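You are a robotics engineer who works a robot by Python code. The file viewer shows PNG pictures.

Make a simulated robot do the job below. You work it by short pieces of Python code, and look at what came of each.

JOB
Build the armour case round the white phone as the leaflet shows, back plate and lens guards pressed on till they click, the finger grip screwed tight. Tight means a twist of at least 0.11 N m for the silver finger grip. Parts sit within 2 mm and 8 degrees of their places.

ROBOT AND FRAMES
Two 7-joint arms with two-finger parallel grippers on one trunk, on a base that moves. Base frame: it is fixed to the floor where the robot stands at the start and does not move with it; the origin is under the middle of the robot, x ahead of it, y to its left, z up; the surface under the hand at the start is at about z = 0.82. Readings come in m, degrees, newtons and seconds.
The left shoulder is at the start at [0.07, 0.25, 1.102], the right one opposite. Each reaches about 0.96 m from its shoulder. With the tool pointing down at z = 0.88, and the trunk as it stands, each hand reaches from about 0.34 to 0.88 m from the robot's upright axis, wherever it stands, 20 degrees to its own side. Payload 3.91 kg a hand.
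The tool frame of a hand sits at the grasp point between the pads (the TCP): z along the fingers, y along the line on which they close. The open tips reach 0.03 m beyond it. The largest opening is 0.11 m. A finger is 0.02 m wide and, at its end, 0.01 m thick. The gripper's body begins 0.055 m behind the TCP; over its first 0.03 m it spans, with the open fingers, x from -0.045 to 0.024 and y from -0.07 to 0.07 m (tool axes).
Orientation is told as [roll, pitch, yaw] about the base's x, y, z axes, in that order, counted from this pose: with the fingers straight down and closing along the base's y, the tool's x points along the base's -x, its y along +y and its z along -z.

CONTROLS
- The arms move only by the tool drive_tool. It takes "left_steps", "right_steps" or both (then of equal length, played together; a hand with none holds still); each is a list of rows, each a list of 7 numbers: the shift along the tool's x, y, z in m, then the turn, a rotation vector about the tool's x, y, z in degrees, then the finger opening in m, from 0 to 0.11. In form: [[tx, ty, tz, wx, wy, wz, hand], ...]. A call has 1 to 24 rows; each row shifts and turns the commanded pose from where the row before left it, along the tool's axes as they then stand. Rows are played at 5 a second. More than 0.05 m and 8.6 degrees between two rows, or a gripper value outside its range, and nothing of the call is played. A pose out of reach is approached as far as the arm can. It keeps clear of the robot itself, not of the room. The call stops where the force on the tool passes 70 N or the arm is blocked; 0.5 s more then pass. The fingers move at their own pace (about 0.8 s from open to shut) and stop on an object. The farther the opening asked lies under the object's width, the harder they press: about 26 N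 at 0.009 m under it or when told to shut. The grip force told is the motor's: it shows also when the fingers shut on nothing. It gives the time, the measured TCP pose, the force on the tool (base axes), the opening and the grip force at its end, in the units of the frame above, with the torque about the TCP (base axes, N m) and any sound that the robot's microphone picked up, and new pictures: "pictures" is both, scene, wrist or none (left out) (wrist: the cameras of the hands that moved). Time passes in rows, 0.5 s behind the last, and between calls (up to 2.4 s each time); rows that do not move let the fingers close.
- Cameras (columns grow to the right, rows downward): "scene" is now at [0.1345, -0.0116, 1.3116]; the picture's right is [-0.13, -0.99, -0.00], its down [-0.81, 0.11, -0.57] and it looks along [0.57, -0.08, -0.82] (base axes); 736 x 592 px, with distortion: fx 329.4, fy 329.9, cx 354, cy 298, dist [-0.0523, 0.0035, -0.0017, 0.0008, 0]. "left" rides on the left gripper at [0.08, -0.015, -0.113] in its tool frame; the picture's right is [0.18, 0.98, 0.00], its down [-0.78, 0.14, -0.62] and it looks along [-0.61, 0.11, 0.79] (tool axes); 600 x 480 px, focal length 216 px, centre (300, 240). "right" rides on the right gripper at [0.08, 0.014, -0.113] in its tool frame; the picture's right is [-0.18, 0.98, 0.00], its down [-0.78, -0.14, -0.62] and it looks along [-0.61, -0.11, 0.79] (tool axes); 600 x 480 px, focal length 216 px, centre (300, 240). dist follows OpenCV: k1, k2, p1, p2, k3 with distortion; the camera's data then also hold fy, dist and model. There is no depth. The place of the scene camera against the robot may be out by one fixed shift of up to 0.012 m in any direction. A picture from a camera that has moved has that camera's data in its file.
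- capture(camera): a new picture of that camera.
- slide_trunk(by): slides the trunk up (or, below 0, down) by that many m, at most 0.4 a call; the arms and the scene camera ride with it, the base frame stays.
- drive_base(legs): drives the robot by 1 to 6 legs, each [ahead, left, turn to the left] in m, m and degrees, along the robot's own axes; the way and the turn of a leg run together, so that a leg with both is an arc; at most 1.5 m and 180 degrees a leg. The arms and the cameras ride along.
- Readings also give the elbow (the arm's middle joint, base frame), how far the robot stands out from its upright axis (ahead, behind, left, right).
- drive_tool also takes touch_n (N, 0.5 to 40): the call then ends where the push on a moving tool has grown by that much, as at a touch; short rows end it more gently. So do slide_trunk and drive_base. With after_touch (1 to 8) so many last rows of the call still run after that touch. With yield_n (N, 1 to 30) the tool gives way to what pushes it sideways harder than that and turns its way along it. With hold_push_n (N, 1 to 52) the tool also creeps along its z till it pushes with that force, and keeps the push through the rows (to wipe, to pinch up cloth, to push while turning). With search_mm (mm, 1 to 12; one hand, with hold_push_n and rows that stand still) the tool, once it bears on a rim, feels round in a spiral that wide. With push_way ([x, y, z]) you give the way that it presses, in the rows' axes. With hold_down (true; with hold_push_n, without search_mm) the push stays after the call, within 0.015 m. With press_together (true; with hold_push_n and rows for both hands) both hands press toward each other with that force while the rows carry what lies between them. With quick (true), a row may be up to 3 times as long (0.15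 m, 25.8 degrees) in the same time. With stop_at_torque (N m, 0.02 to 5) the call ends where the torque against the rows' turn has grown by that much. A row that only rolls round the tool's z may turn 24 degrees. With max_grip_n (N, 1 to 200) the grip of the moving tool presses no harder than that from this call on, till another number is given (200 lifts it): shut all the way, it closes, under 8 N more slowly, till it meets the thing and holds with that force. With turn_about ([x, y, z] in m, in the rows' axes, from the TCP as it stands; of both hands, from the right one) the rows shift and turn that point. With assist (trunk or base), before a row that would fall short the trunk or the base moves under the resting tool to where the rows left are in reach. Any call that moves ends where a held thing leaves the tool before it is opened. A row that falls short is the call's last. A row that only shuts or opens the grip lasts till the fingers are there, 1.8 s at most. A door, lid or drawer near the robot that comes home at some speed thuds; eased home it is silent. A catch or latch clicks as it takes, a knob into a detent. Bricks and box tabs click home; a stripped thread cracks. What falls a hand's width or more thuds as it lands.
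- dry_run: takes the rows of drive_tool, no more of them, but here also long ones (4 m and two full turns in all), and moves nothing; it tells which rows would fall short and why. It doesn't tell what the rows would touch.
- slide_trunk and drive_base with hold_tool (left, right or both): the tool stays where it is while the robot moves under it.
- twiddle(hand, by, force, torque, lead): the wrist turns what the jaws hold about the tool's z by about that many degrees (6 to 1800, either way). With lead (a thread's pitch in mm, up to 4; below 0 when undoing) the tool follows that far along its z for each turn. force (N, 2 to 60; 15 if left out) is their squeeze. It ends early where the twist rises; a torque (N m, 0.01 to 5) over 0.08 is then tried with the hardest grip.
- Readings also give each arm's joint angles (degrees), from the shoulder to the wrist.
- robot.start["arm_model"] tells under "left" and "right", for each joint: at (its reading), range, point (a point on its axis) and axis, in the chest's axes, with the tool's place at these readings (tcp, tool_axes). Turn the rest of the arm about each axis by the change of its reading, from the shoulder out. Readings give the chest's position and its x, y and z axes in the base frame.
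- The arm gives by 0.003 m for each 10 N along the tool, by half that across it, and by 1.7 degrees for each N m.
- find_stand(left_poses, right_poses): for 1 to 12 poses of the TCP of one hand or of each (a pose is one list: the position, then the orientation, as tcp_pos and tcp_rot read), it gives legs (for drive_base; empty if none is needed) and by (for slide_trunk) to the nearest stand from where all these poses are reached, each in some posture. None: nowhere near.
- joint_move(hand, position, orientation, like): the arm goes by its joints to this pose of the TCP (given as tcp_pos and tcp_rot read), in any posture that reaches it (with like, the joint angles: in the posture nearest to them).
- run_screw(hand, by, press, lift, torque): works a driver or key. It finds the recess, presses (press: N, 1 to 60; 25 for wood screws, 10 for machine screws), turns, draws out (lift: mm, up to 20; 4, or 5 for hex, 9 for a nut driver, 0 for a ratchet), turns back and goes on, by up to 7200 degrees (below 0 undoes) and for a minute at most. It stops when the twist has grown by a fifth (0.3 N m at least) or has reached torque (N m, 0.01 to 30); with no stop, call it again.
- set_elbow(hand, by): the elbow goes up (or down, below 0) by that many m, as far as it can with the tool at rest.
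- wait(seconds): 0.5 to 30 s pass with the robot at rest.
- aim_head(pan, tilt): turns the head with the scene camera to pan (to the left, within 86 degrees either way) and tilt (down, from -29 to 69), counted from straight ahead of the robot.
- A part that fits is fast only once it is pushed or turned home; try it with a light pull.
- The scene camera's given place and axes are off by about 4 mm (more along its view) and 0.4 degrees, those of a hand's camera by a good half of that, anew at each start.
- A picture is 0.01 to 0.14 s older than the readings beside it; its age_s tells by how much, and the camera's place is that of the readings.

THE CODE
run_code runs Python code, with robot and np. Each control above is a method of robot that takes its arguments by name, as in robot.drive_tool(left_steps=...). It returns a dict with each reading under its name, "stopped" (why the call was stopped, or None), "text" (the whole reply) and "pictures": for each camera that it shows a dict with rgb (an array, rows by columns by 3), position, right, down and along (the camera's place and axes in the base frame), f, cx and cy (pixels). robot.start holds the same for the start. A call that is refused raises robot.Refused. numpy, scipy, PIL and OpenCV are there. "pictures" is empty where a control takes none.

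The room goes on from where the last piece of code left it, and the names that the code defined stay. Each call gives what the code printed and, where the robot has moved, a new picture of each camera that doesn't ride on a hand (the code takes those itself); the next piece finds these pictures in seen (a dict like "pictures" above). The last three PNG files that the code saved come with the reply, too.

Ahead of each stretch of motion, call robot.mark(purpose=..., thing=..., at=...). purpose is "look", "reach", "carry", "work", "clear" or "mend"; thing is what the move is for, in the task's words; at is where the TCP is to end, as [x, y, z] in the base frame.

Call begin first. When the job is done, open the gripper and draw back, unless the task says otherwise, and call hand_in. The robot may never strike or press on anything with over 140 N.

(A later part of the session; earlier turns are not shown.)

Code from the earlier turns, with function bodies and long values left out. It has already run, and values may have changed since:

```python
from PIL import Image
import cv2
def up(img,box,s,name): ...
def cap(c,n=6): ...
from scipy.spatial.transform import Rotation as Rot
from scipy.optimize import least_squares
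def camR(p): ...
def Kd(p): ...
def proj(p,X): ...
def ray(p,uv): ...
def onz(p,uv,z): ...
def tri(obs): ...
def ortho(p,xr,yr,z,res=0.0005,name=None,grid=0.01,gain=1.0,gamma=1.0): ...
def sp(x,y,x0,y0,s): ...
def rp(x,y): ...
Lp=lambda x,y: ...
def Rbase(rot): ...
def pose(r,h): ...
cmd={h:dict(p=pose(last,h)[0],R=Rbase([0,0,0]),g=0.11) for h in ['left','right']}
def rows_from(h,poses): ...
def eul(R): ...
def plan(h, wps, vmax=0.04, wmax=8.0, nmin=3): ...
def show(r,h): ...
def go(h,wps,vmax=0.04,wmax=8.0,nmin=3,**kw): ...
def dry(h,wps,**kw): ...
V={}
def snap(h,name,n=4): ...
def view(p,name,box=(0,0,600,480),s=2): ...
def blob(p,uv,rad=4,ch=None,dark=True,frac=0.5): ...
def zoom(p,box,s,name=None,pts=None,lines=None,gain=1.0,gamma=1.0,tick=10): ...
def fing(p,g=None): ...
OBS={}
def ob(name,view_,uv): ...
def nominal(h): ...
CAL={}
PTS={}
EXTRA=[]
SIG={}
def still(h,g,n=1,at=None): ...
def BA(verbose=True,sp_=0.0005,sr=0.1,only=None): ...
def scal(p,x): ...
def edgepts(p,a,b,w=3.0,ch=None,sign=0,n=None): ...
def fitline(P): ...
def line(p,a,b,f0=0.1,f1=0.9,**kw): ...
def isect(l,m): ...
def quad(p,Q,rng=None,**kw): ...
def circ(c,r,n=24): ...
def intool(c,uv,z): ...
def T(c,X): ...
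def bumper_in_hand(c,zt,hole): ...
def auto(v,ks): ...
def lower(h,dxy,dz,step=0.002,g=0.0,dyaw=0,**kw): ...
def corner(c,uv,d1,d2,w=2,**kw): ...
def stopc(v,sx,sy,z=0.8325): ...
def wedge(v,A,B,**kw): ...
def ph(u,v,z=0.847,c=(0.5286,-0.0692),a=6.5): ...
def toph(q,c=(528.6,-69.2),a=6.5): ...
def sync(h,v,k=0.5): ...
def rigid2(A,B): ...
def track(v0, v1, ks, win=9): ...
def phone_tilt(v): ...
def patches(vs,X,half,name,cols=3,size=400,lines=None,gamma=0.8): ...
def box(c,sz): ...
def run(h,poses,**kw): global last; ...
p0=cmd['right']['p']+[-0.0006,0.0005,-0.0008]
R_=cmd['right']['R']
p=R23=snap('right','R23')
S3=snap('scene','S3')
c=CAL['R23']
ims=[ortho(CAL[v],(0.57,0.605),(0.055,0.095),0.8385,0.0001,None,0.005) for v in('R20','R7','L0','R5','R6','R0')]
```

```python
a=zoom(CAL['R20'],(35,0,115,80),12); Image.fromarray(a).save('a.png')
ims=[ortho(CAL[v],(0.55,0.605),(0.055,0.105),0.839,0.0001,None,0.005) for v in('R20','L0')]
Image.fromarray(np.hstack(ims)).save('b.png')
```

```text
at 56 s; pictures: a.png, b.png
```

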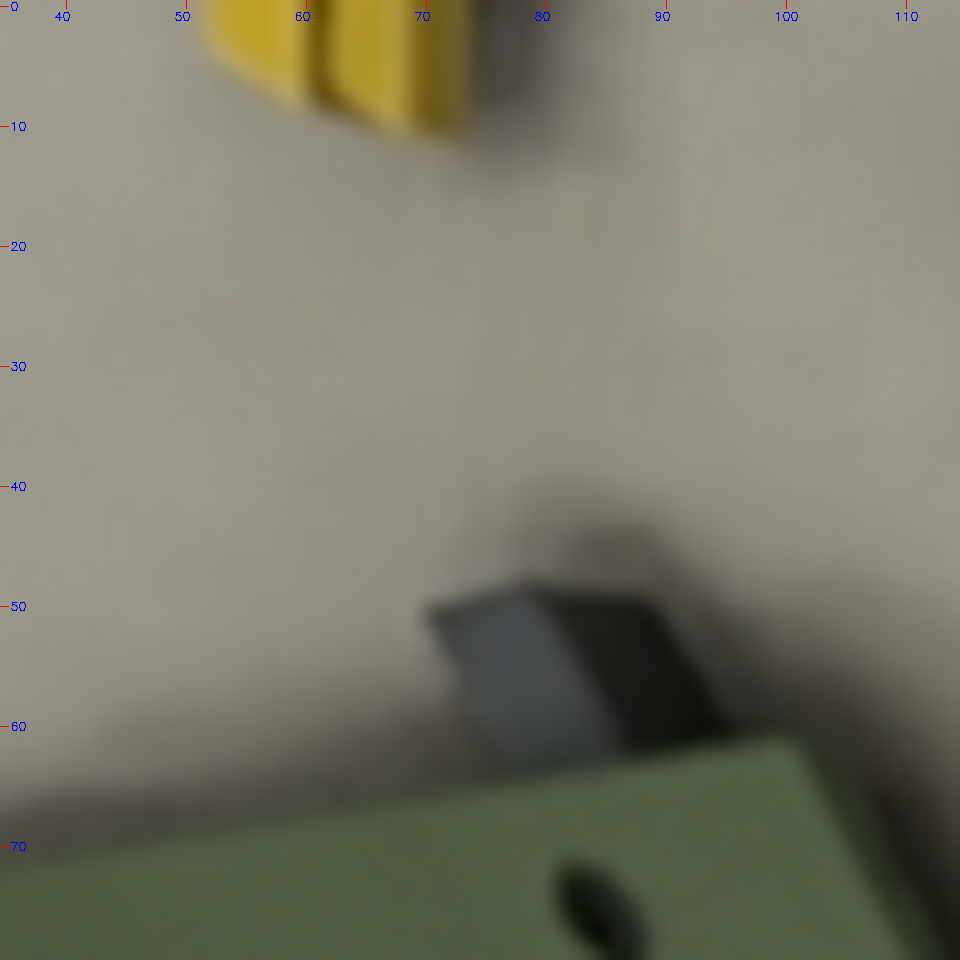

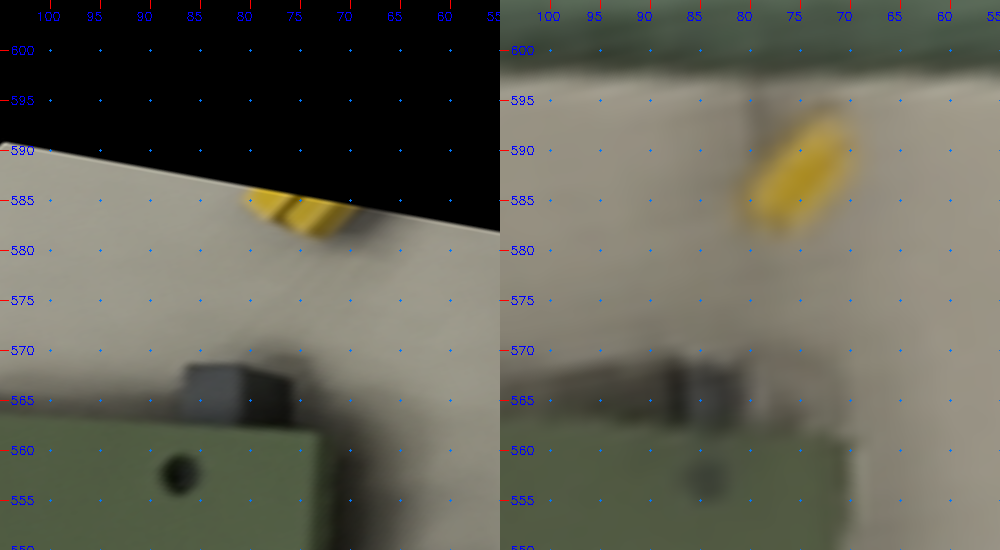

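```python
sync('right','R23',0.3)
w=[([0.460,-0.017,0.889],-178,0.03),([0.525,0.03,0.902],-156,0.024),([0.588,0.076,0.889],-134,0.02),([0.592,0.079,0.874],-132,0.02)]
dry('right',w,vmax=0.03)
robot.mark(purpose='reach',thing='yellow button',at=[0.592,0.079,0.865])
r=go('right',w,vmax=0.03)
p=R24=snap('right','R24'); view(p,'a.png'); zoom(p,(260,170,340,240),14,'b.png',gamma=0.7)
```

```text
12 rows; every row is in reach
t 59.0 stop: None | pos [0.5926, 0.0794, 0.8729] rot [-0.1, 0.0, -131.9] F [-0.1, 0.2, 0.6] M [-0.03, 0.0, 0.01] gap 0.0192 grip 0.0 q [86.4, 6.1, -89.4, 80.6, -93.8, 89.5, 26.3]
   right joints allow a turn about the tool's z of : [140.0, -190.0]
   cmd [0.592 0.079 0.874] [   0.    0. -132.]
R24 cam in tool [ 0.0795  0.0137 -0.1145] in cmd [ 0.0802  0.0139 -0.1134] [-27.7278 -32.931   96.1956]
at 59 s; pictures: scene, a.png, b.png
```

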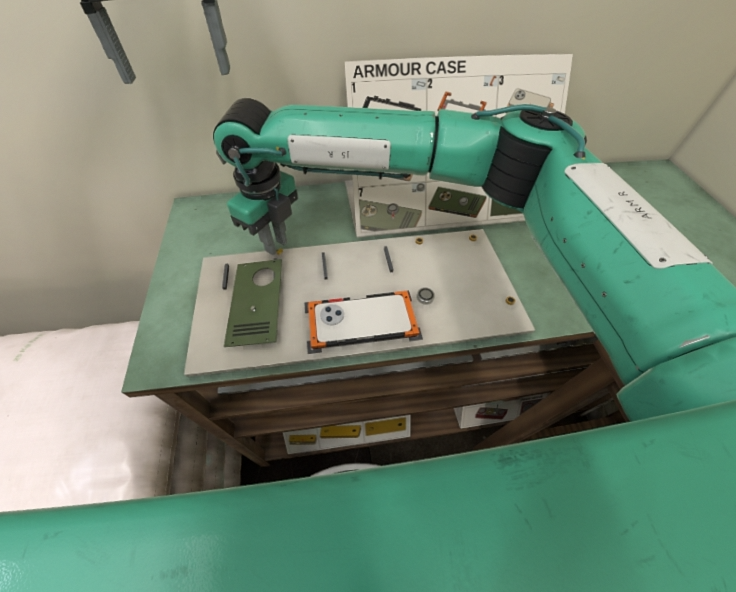

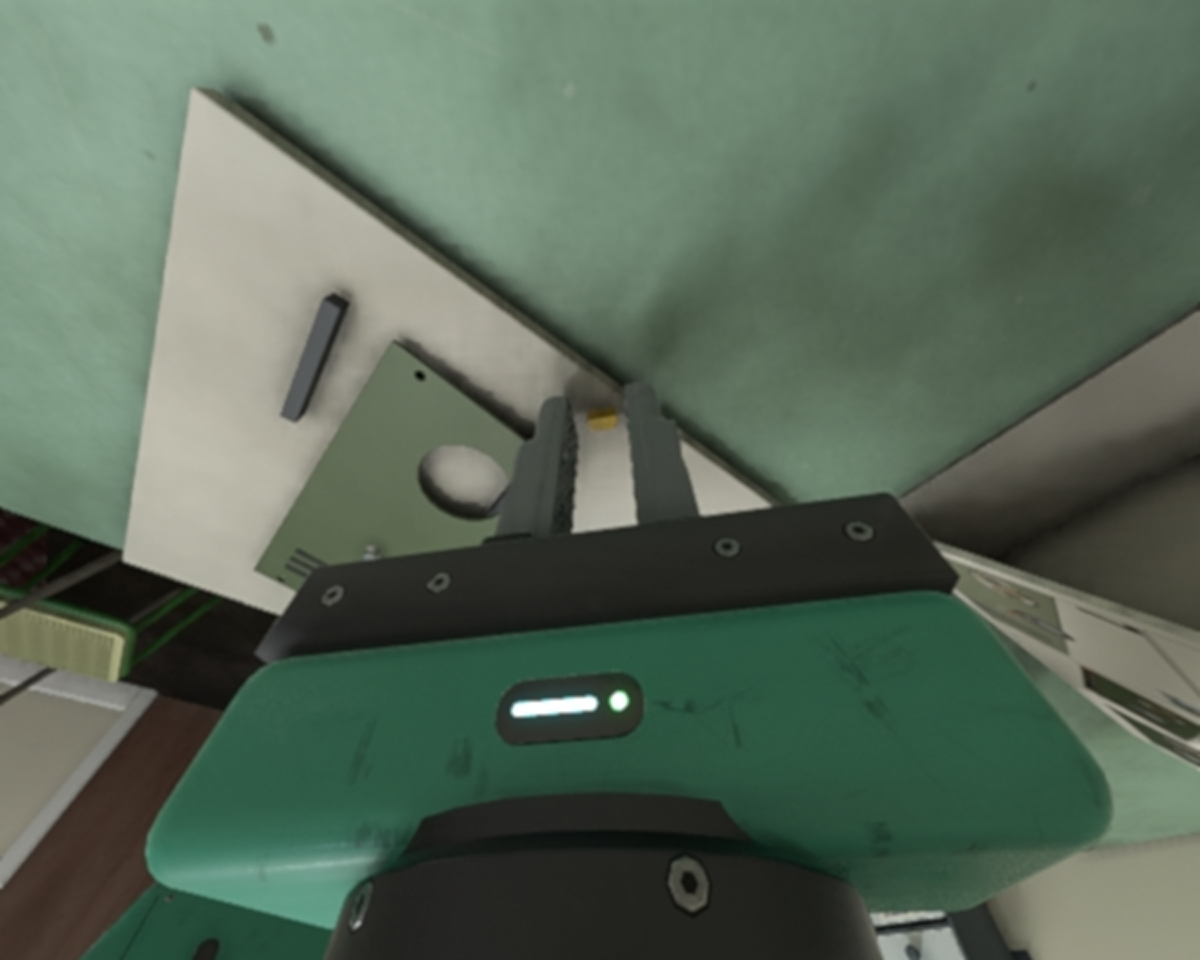

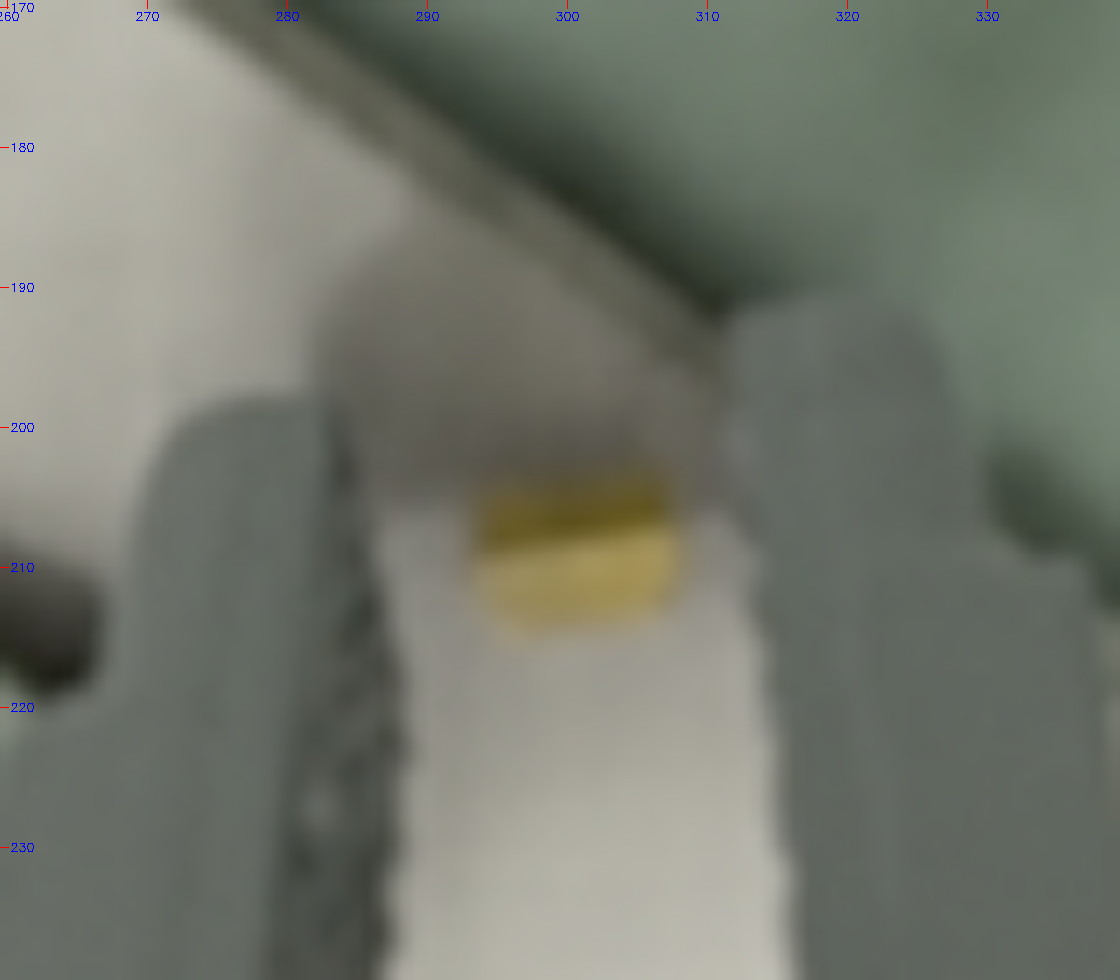

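```python
ob('PhD','R24',blob(R24,Lp(420,376),5,1)); ob('PhB','R24',blob(R24,Lp(281,579),2,1)); ob('matFL','R24',Lp(192,88)); ob('matFL','L0',Lp(683,238)); SIG['matFL']=0.6
BA(only=['R24'])
c=CAL['R24']; zy=0.8386
a,b=onz(c,[(295,209),(306.5,207)],zy); A,B=wedge('R24',a,b,w=1.5); print(A,B,np.degrees(np.arctan2(*(B-A)[::-1])))
a,b=onz(c,[(293.3,209.3),(308,206.8)],zy); print(a,b,np.linalg.norm(a-b))
def btn(cx,cy,ang,L,ztop):
    R=Rot.from_euler('z',ang,degrees=True).as_matrix()
    return [l@R.T+[cx,cy,ztop] for l in box([0,0,-0.00375],[0.0034,L,0.0075])+box([0.003,0,-0.003],[0.0026,L-0.002,0.003])]
m=(a+b)/2-0.0017*np.array([0.669,0.743,0]); print(m)
patches(['R24','R20','R7','L0'],[m[0],m[1],0.836],0.01,'a.png',cols=2,size=500,lines=btn(m[0],m[1],-132,0.012,zy))
```

```text
cost 66.4 mountL [ 0.71 -0.04  1.05 -0.03  0.12  0.27] mountR [-0.79 -0.21 -1.1  -0.01 -0.15  0.06] sd [1.25 1.09 1.31 0.15 0.17 0.14 0.28 0.24 1.31 0.05 0.08 0.07]
R24 tcp [0.5925 0.0795 0.8737] [  -0.03    0.01 -131.87] dev [ 0.2  0.3 -0.   0.   0.1  0.1] -cmd [ 0.5  0.5 -0.3]
PhB [0.4007 0.1513 0.8363] [0.3 0.4 1.4] R10:0.1 R11:0.1 R20:0.1 R18:0.1 R21:0.2 R22:0.0 R23:0.2 R24:0.2
PhD [0.5611 0.1399 0.8381] [0.3 0.4 1.4] R20:0.1 R6:0.0 L0:0.2 R24:0.1
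matFL [0.5975 0.2226 0.8311] [0.8 1.1 2.3] R24:0.0 L0:0.1
[585.35  78.76] [592.27  72.64] -41.489321569732894
[0.5845 0.0798 0.8386] [0.5933 0.0721 0.8386] 0.011797088329028455
[0.5878 0.0747 0.8386]
at 59 s; pictures: a.png
```

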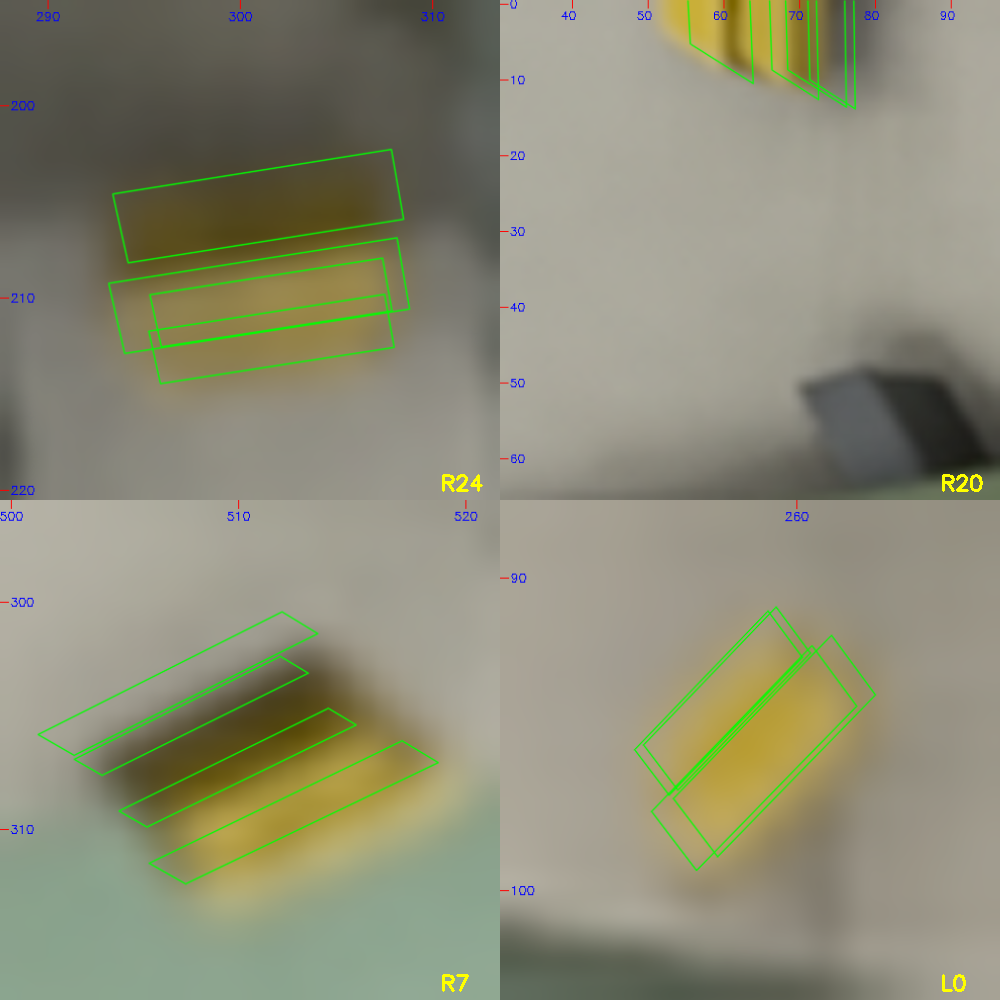

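```python
EXTRA.append(lambda X,C:[(C['R23']['mt'][2]+0.1137)/0.0002])
sync('right','R24',0.5)
ps=plan('right',[([0.5881+0.0055*0.669,0.0750+0.0055*0.743,0.8657],-131.7,0.019)],vmax=0.005)
r=run('right',ps+still('right',0.0,1,ps[-1]),max_grip_n=10)
p=R25=snap('right','R25'); BA(False); track('R24','R25',['PhD','matFL'],6); BA(only=['R25'])
c=CAL['R25']; yb=c['R'].T@(np.array([0.5881,0.075,0.8391])-c['tcp']); print(yb)
zoom(c,(260,170,340,240),14,'b.png',gamma=0.7,lines=[proj(c,T(c,l)) for l in box([yb[0],0,yb[2]+0.00375],[0.0034,0.012,0.0075])])
```

```text
t 60.7 stop: None | pos [0.5898, 0.079, 0.8668] rot [-0.2, -0.1, -131.9] F [-0.9, 0.4, 0.3] M [-0.03, 0.01, 0.0] gap 0.0115 grip 9.6 q [85.9, 6.2, -89.8, 80.8, -94.1, 89.2, 26.6]
   right joints allow a turn about the tool's z of : [150.0, -190.0]
   cmd [0.5918 0.0791 0.8657] [   0.     0.  -131.7]
R25 cam in tool [ 0.081   0.015  -0.1138] in cmd [ 0.0797  0.0143 -0.1147] [-27.8667 -33.0256  96.1894]
cost 66.4 mountL [ 0.71 -0.06  1.16 -0.03  0.12  0.27] mountR [-0.78 -0.21 -0.9  -0.01 -0.15  0.06] sd [1.25 1.09 1.09 0.15 0.17 0.14 0.28 0.24 0.2  0.05 0.08 0.07]
PhD [-0.1  0.8] 0.05; matFL [-1.5  0.1] 0.11; 
cost 67.5 mountL [ 0.74 -0.12  1.25 -0.03  0.12  0.26] mountR [-0.79 -0.23 -0.91 -0.02 -0.15  0.05] sd [1.25 1.09 1.08 0.15 0.17 0.14 0.28 0.24 0.2  0.05 0.08 0.06]
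R25 tcp [0.5906 0.079  0.8669] [  -0.09   -0.18 -131.9 ] dev [ 0.2  0.2 -0.8 -0.3 -0.  -0.1] -cmd [-1.2 -0.1  1.2]
PhD [0.561  0.1398 0.838 ] [0.3 0.3 0.4] R20:0.1 R6:0.0 L0:0.2 R24:0.0 R25:0.1
matFL [0.5975 0.2226 0.8314] [0.7 1.1 1.8] R24:0.3 L0:0.2 R25:0.3
[-0.0045  0.0009  0.0278]
at 61 s; pictures: scene, b.png
```

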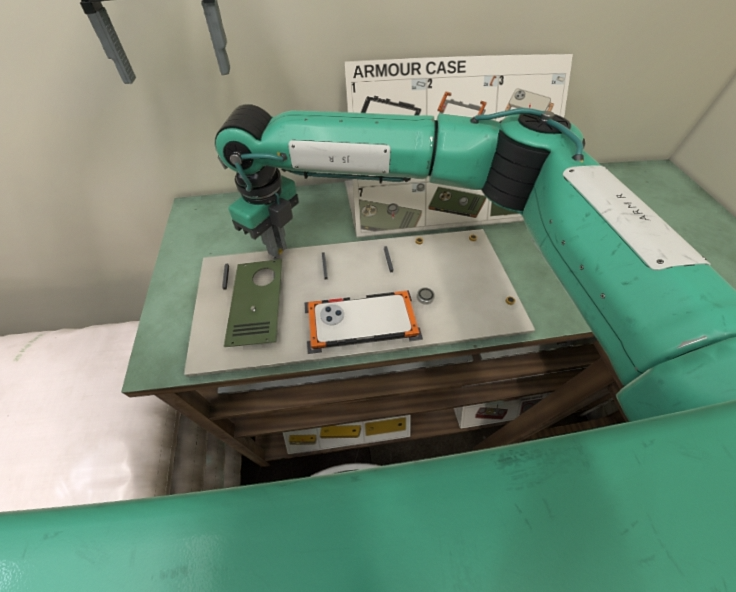

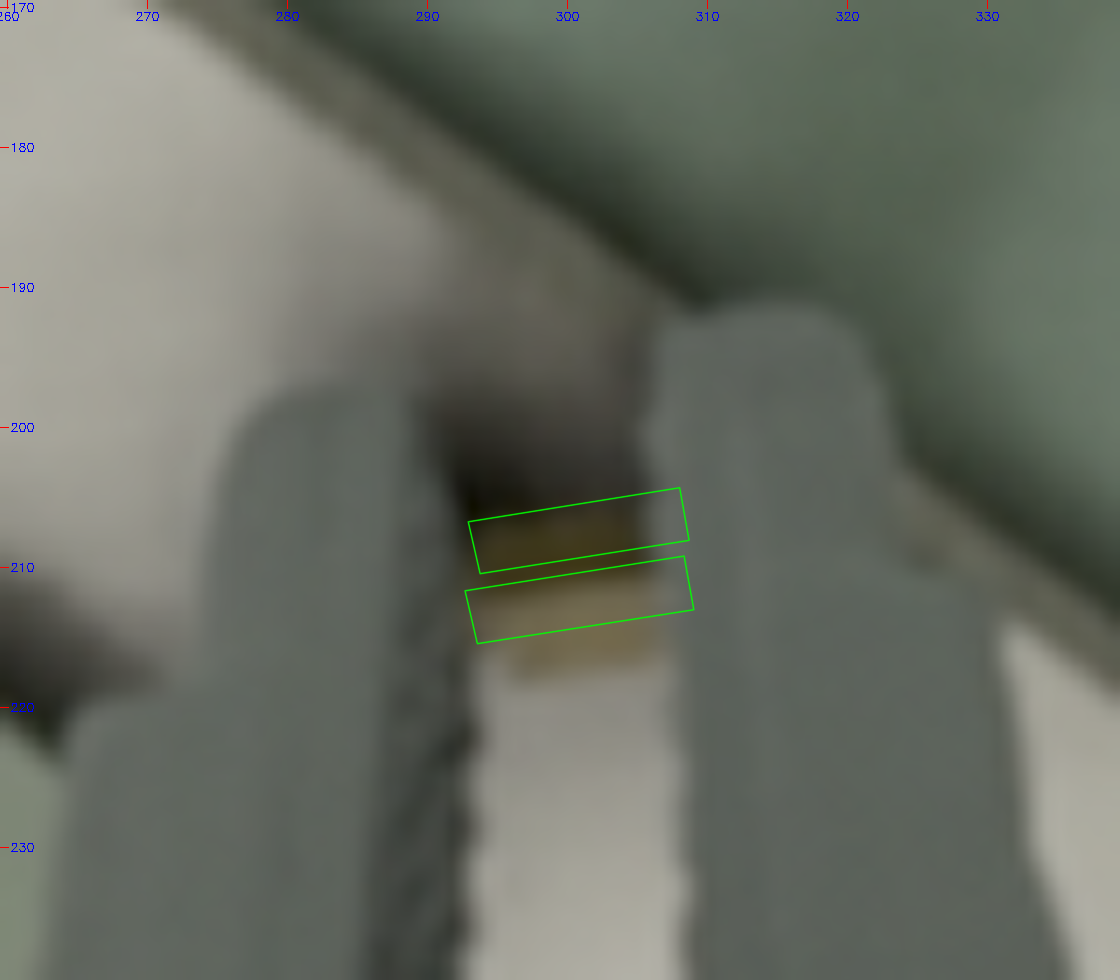

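```python
sync('right','R25',0.3)
w=[([0.587,0.077,0.888],-134,0),([0.49,0.03,0.903],-156,0),([0.390,-0.016,0.893],-178,0),([0.3838,-0.0187,0.881],-180,0)]
dry('right',w,vmax=0.025)
robot.mark(purpose='carry',thing='yellow button',at=[0.3836,-0.0188,0.873])
r=go('right',w,vmax=0.025)
p=R26=snap('right','R26'); view(p,'a.png'); zoom(p,(260,170,340,240),14,'b.png',gamma=0.7)
S3=snap('scene','S3'); up(S3['rgb'],(295,290,385,365),12,'c.png')
```

```text
17 rows; every row is in reach
t 64.4 stop: None | pos [0.3847, -0.0195, 0.8818] rot [0.0, 0.2, -179.8] F [0.1, 0.5, 0.6] M [-0.02, 0.02, 0.02] gap 0.0115 grip 9.9 q [85.5, 22.4, -89.5, 126.0, -94.5, 91.5, 103.2]
   right joints allow a turn about the tool's z of : [70.0, -270.0]
   cmd [ 0.3838 -0.0187  0.881 ] [   0.    0. -180.]
R26 cam in tool [ 0.0805  0.0136 -0.1121] in cmd [ 0.0811  0.0141 -0.1132] [-27.714  -33.0793  96.11  ]
at 64 s; pictures: scene, a.png, b.png, c.png
```

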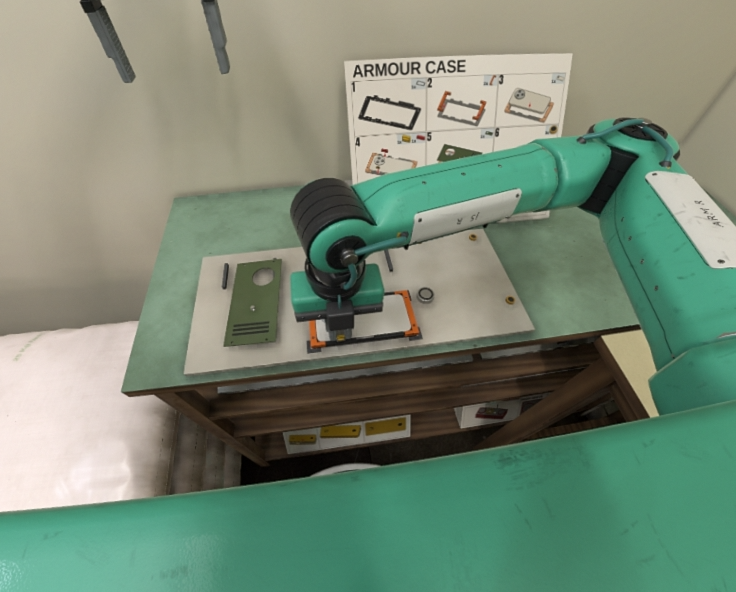

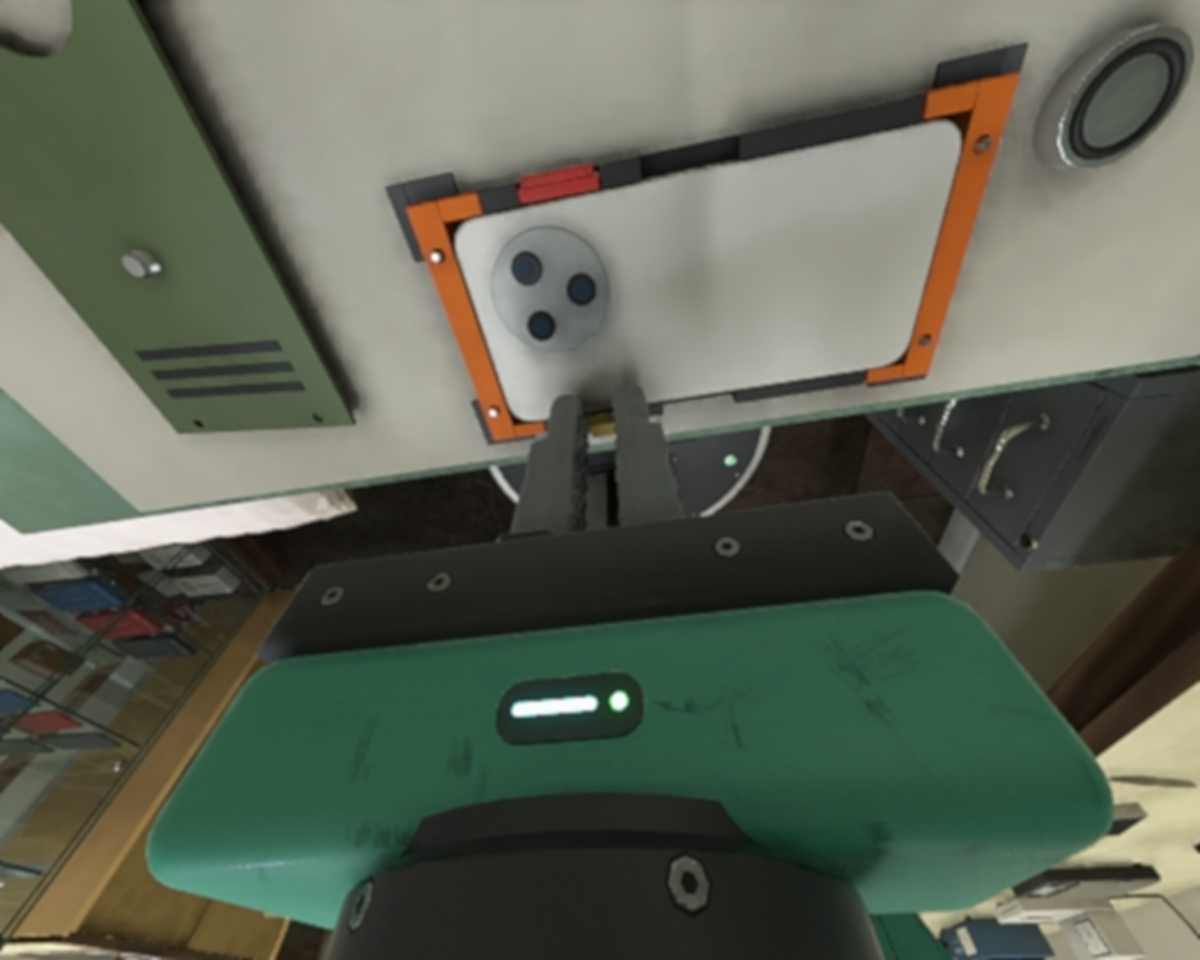

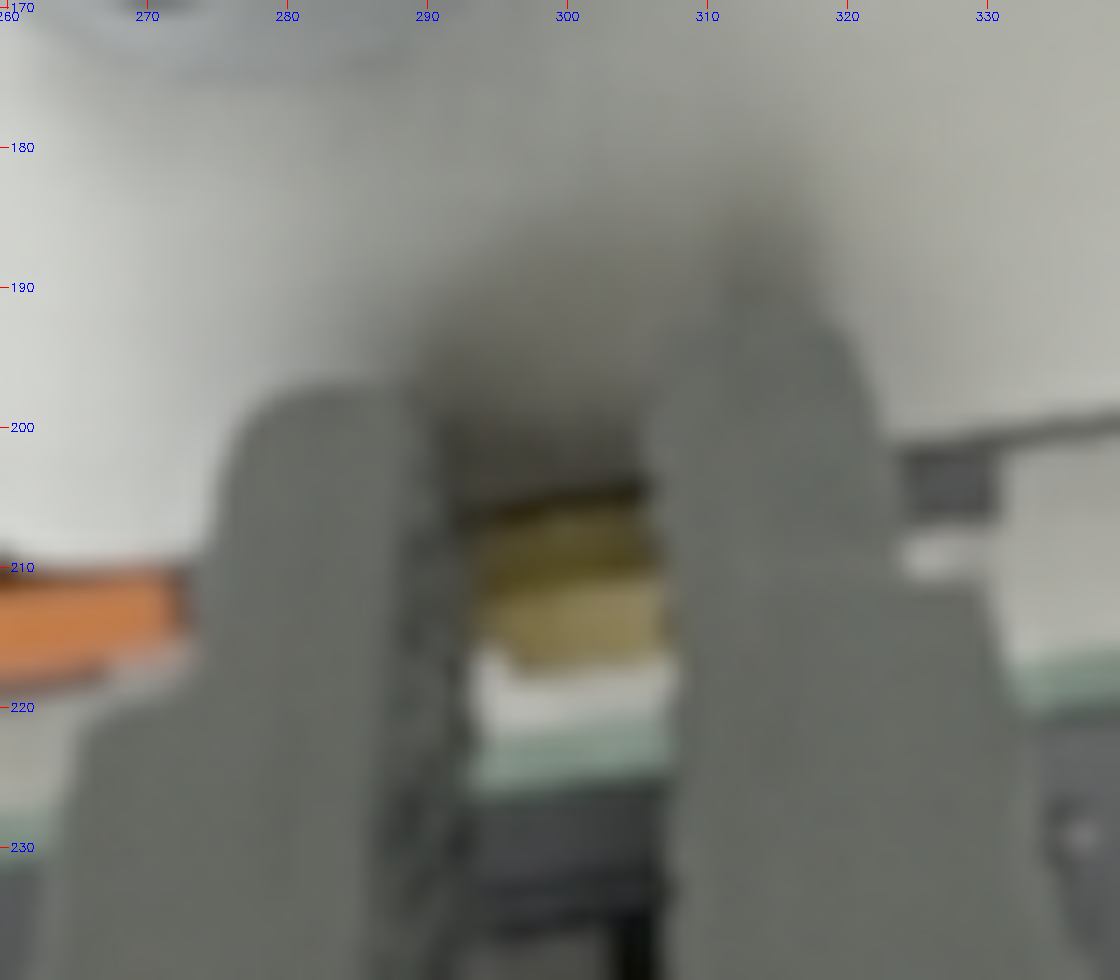

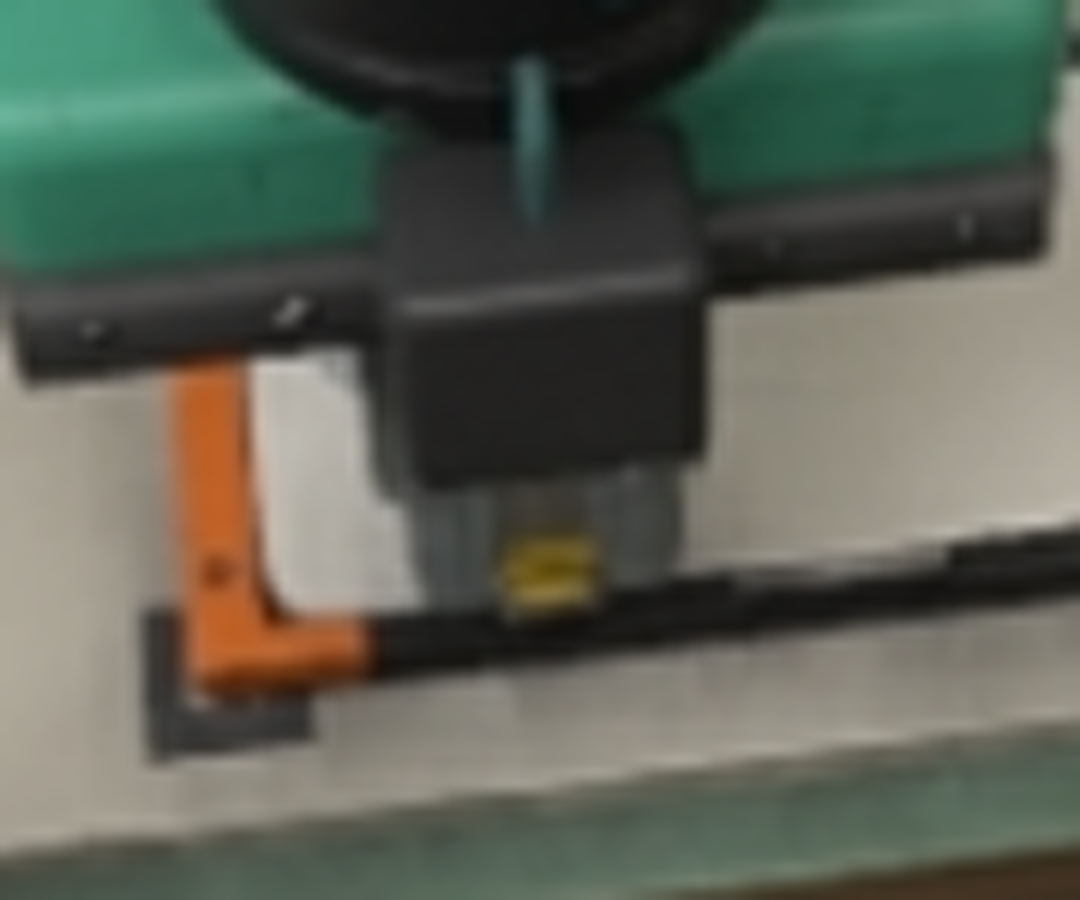

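```python
BA(False); auto('R26',['lR','lN','lF']); ob('sFL','R26',corner(R26,Lp(386,187),Lp(452,172),Lp(415,261)))
ob('qFL','R26',Lp(436,257)); ob('pFR','R26',Lp(983,145)); ob('PhA','R26',blob(R26,Lp(317,417),4,1)); ob('PhB','R26',blob(R26,Lp(197,424),4,1))
ob('stud','R26',Lp(135,265)); ob('stud','R18',Lp(884,130)); ob('stud','R10',Lp(845,456)); ob('stud','R20',Lp(276,457)); SIG['stud']=0.5
BA(only=['R26'])
c=CAL['R26']; zp=PTS['lR'][2]-0.0035
e=intool(c,[(295,212.3),(305,210.5)],0.0278); print('inner face in tool',e); ybx=e[:,0].mean()-0.0017
print('button bottom',T(c,[ybx,0,0.0353]))
print('phone edge',wedge('R26',[0.381,-0.075,zp],[0.381,-0.115,zp],w=2),wedge('R26',[0.381,0.009,zp],[0.381,0.004,zp],w=2),wedge('R17',[0.381,-0.002,zp],[0.381,-0.036,zp],w=2))
print('slot ends',wedge('R17',[0.375,-0.0123,zp+.0007],[0.377,-0.0123,zp+.0007],w=2),wedge('R17',[0.375,-0.0252,zp+.0007],[0.377,-0.0252,zp+.0007],w=2))
ortho(c,(0.365,0.47),(-0.075,0.035),zp+0.0005,0.0001,'a.png',0.005,gamma=0.7)
```

```text
cost 67.5 mountL [ 0.74 -0.12  1.25 -0.03  0.12  0.26] mountR [-0.79 -0.23 -0.91 -0.02 -0.15  0.06] sd [1.25 1.09 1.08 0.15 0.17 0.14 0.28 0.24 0.2  0.05 0.08 0.06]
lR [ 0.2 -0.5]; lN [ 0.2 -0.5]; lF [ 0.3 -1. ]; 
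cost 72.3 mountL [ 0.74 -0.15  1.28 -0.03  0.12  0.26] mountR [-0.84 -0.25 -0.91 -0.02 -0.14  0.05] sd [1.25 1.09 1.08 0.15 0.17 0.14 0.27 0.23 0.2  0.05 0.07 0.06]
R26 tcp [ 0.3847 -0.0191  0.8813] [   0.05    0.2  -179.68] dev [-0.5  0.3 -0.4 -0.3 -0.2  0.9] -cmd [ 0.9 -0.4  0.3]
pFR [ 0.4448 -0.1376  0.8437] [0.3 0.3 0.5] R8:0.3 R5:0.9 R10:0.9 R20:0.3 R21:0.3 R22:0.4 R23:0.5 R26:0.4
sFL [0.4651 0.035  0.8332] [0.2 0.2 0.4] R12:0.4 R13:0.4 R14:0.1 R15:0.3 R16:0.2 R17:0.4 R18:0.4 R19:0.3 R20:0.3 R21:0.3 R22:0.1 R23:0.1 R26:0.6
PhA [0.3967 0.0958 0.8411] [0.2 0.3 0.4] R18:0.1 R10:0.0 R11:0.0 R19:0.1 R20:0.2 R26:0.2
PhB [0.4008 0.1512 0.8362] [0.3 0.3 0.4] R10:0.2 R11:0.1 R20:0.1 R18:0.1 R21:0.2 R22:0.1 R23:0.1 R24:0.1 R26:0.1
lR [ 0.4275 -0.0203  0.8457] [0.2 0.2 0.4] R17:0.1 R20:0.1 R21:0.1 R22:0.1 R23:0.1 R26:0.1
lF [ 0.4367 -0.0045  0.8457] [0.2 0.2 0.5] R17:0.1 R23:0.2 R26:0.2
lN [ 0.4184 -0.0045  0.8457] [0.2 0.2 0.4] R17:0.0 R20:0.1 R21:0.0 R22:0.1 R23:0.0 R26:0.1
qFL [0.4443 0.0232 0.8442] [0.3 0.2 0.6] R20:0.3 R17:0.6 R18:0.6 R26:0.4
stud [0.4589 0.1197 0.8434] [0.3 0.3 0.5] R26:0.3 R18:0.1 R10:0.3 R20:0.4
inner face in tool [[-0.0037 -0.0044  0.0278]
 [-0.0035  0.0033  0.0278]]
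button bottom [ 0.3795 -0.0191  0.846 ]
phone edge (array([380.35, -75.  ]), array([ 380.26, -115.  ])) (array([380.88,   9.01]), array([380.48,   4.04])) (array([380.42,  -2.  ]), array([380.32, -36.  ]))
slot ends (array([375.09, -12.1 ]), array([376.72, -12.89])) (array([375.27, -24.41]), array([377.06, -25.03]))
at 64 s; pictures: a.png
```

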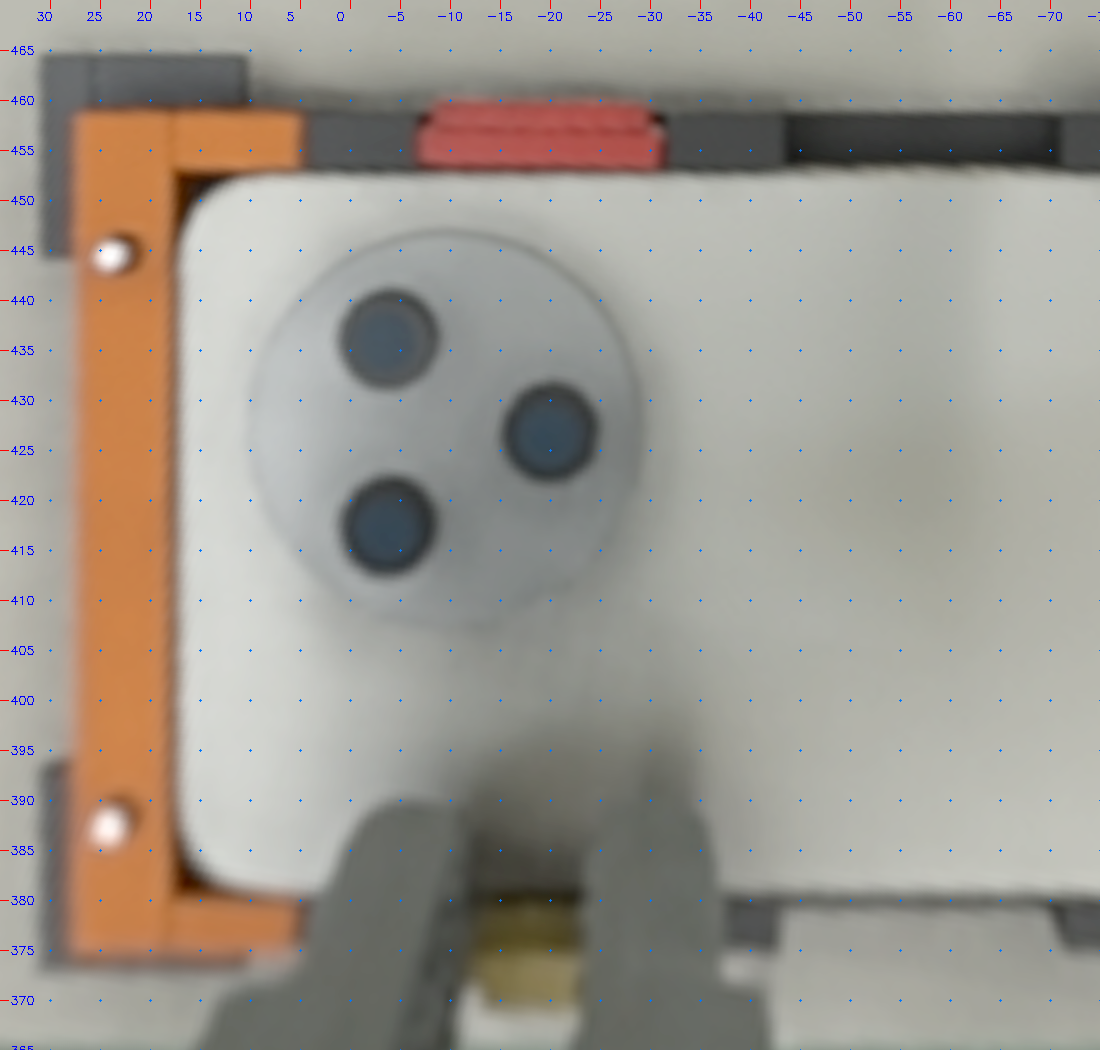

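```python
r=lower('right',(-0.0008,0.0),0.0105,0.001,touch_n=2.5)
p=R27=snap('right','R27'); zoom(p,(260,170,340,240),14,'b.png',gamma=0.7)
def quick(v,v0,tr,au=()):
    # pose of a new view against the known points
    p=V[v]; h=p['hand']; c0=CAL[v0]; t,M=nominal(h); Rc=camR(p)@M.T; R=Rot.from_matrix([Rc,p['R']]).mean().as_matrix(); P=(p['position']-Rc@t+p['tcp'])/2
    def cam(d):
        R1_=cv2.Rodrigues(d[3:]*np.radians(0.1))[0]@R; P1=P+d[:3]*0.0005; C=R1_@c0['mR']
        return dict(p,position=P1+R1_@c0['mt'],right=C[:,0],down=C[:,1],along=C[:,2],tcp=P1,R=R1_,cx=299.5,cy=239.5,mt=c0['mt'],mR=c0['mR'])
    CAL[v]=cam(np.zeros(6))
    if tr: track(v0,v,tr,5)
    if au: auto(v,au)
    ks=[k for k in OBS if v in OBS[k] and k in PTS]
    s=least_squares(lambda d:np.r_[d,np.ravel([(proj(cam(d),PTS[k])-OBS[k][v])/SIG.get(k,0.25) for k in ks])],np.zeros(6),loss='soft_l1',f_scale=2)
    c=CAL[v]=cam(s.x); print(v,'tcp',c['tcp'],eul(c['R']).round(2),'-cmd',(1000*(c['tcp']-p['cmd']['p'])).round(1),{k:round(float(np.linalg.norm(proj(c,PTS[k])-OBS[k][v])),1) for k in ks}); return c
c=quick('R27','R26',['sFL','PhA','PhB','pFR','qFL'],['lR','lN','lF'])
print('button bottom',T(c,[ybx,0,0.0353]))
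S3=snap('scene','S3'); up(S3['rgb'],(295,290,385,365),12,'c.png')
```

```text
t 67.2 stop: stopped in row 11 (right hand): the force on the tool changed by as much as was asked; the commanded pose now lies on the row's line, as far along as the tool got | pos [0.3818, -0.0193, 0.8727] rot [-0.1, 0.0, -180.1] F [0.6, 0.3, -0.8] M [0.0, -0.03, 0.01] gap 0.0115 grip 9.9 q [84.7, 22.3, -90.2, 126.1, -95.5, 91.2, 103.7]
   right joints allow a turn about the tool's z of : [70.0, -270.0]
   stopped in row 11 (right hand) : the force on the tool changed by as much as was asked; the commanded pose now lies on the row's line, as far along as the tool got
   cmd [ 0.383  -0.0187  0.8727] [   0.    0. -180.]
R27 cam in tool [ 0.0814  0.013  -0.1132] in cmd [ 0.0802  0.0139 -0.1132] [-27.7891 -32.8454  96.0047]
sFL [ 1.1 -0.3] 0.08; PhA [ 0.1 -0.1] 0.31; PhB [ 0.5 -0.3] 0.11; pFR [-1.6  1. ] 0.17; qFL [ 0.3 -0.1] 0.07; 
lR [-0.1 -0.2]; lN [ 0.  -0.2]; lF [ 0.2 -0.4]; 
R27 tcp [ 0.3826 -0.019   0.8734] [   0.04    0.1  -179.93] -cmd [-0.4 -0.3  0.7] {'pFR': 0.9, 'sFL': 0.8, 'PhA': 0.4, 'PhB': 0.3, 'lR': 0.1, 'lF': 0.3, 'lN': 0.0, 'qFL': 0.5}
button bottom [ 0.3773 -0.019   0.8381]
at 67 s; pictures: scene, b.png, c.png
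```

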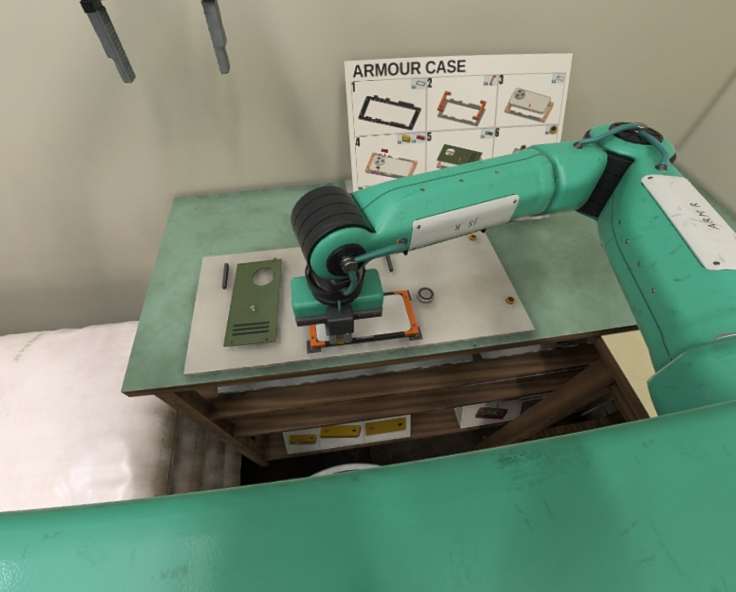

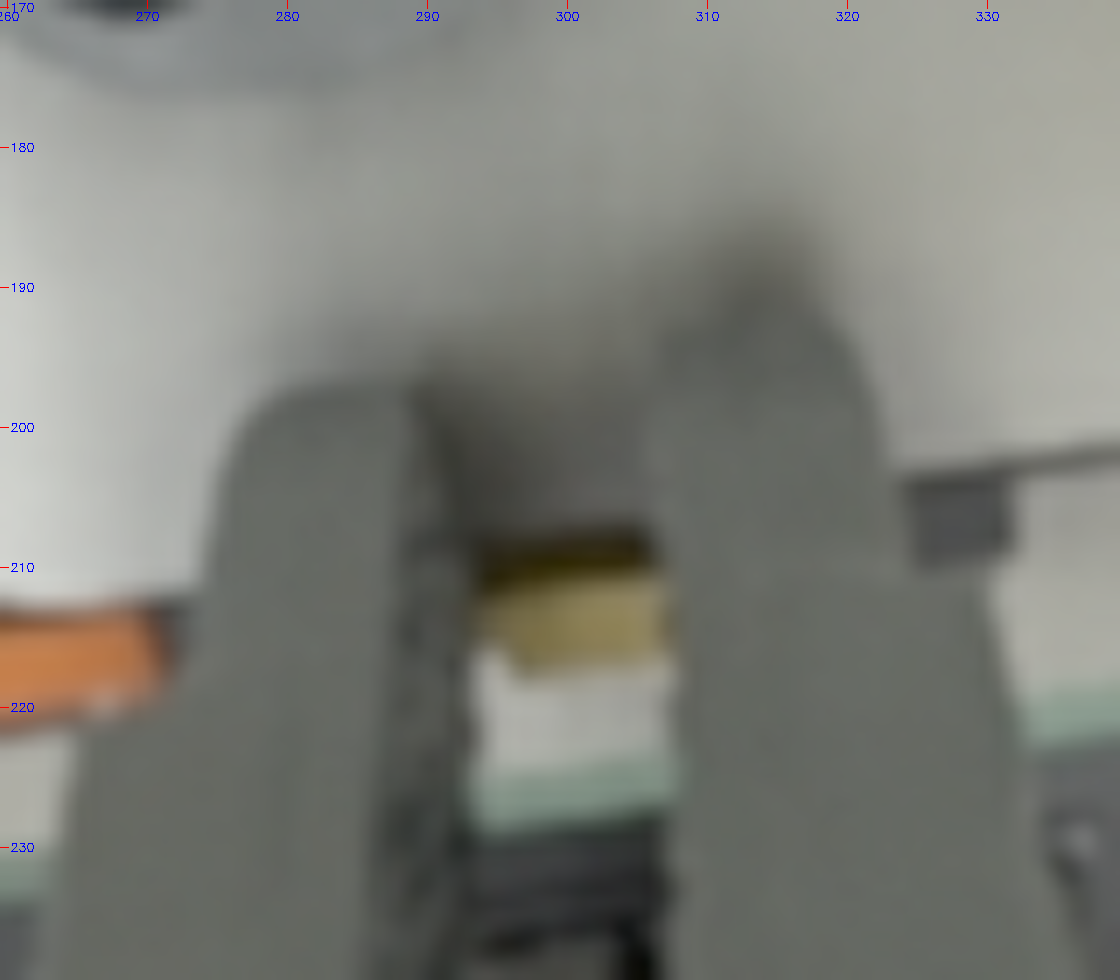

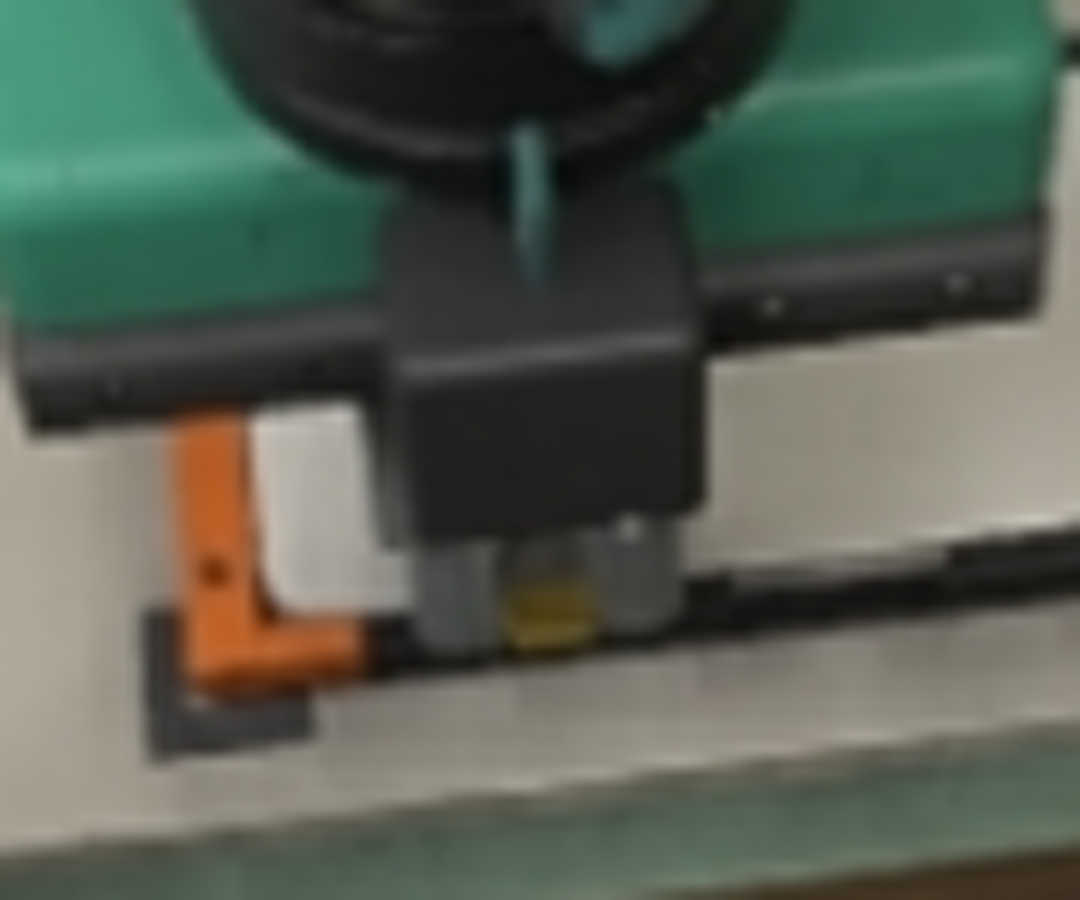

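```python
p0=cmd['right']['p']+[0.0008,0,0.0002]; R_=cmd['right']['R']
r=run('right',[(p0,R_,0),(p0-[0,0,0.0006],R_,0)])
p=R28=snap('right','R28'); zoom(p,(260,170,340,240),14,'b.png',gamma=0.7)
c=quick('R28','R27',['sFL','PhA','PhB','pFR','qFL'],['lR','lN','lF'])
print('button bottom',T(c,[ybx,0,0.0353]))
```

```text
t 67.7 stop: None | pos [0.3841, -0.0197, 0.8736] rot [-0.1, 0.0, -180.1] F [-1.4, 0.2, 0.8] M [0.0, 0.0, 0.0] gap 0.0115 grip 9.8 q [84.8, 22.5, -90.1, 126.0, -95.5, 91.2, 103.3]
   right joints allow a turn about the tool's z of : [70.0, -270.0]
   cmd [ 0.3838 -0.0187  0.8723] [   0.    0. -180.]
R28 cam in tool [ 0.0798  0.0133 -0.1121] in cmd [ 0.0801  0.0146 -0.1134] [-27.6604 -32.8759  96.0695]
sFL [0.1 0. ] 0.08; PhA [ 0.3 -0.4] 0.18; PhB [-0.3 -0.3] 0.19; pFR [-1.1  0.1] 0.2; qFL [ 0.1 -0.2] 0.1; 
lR [-0.1 -0.7]; lN [-0.2 -0.9]; lF [ 0.1 -1.1]; 
R28 tcp [ 0.3839 -0.0194  0.8738] [  0.04   0.13 179.99] -cmd [ 0.1 -0.7  1.5] {'pFR': 1.3, 'sFL': 1.0, 'PhA': 0.5, 'PhB': 0.1, 'lR': 0.1, 'lF': 0.5, 'lN': 0.3, 'qFL': 0.1}
button bottom [ 0.3787 -0.0194  0.8385]
at 68 s; pictures: scene, b.png
```

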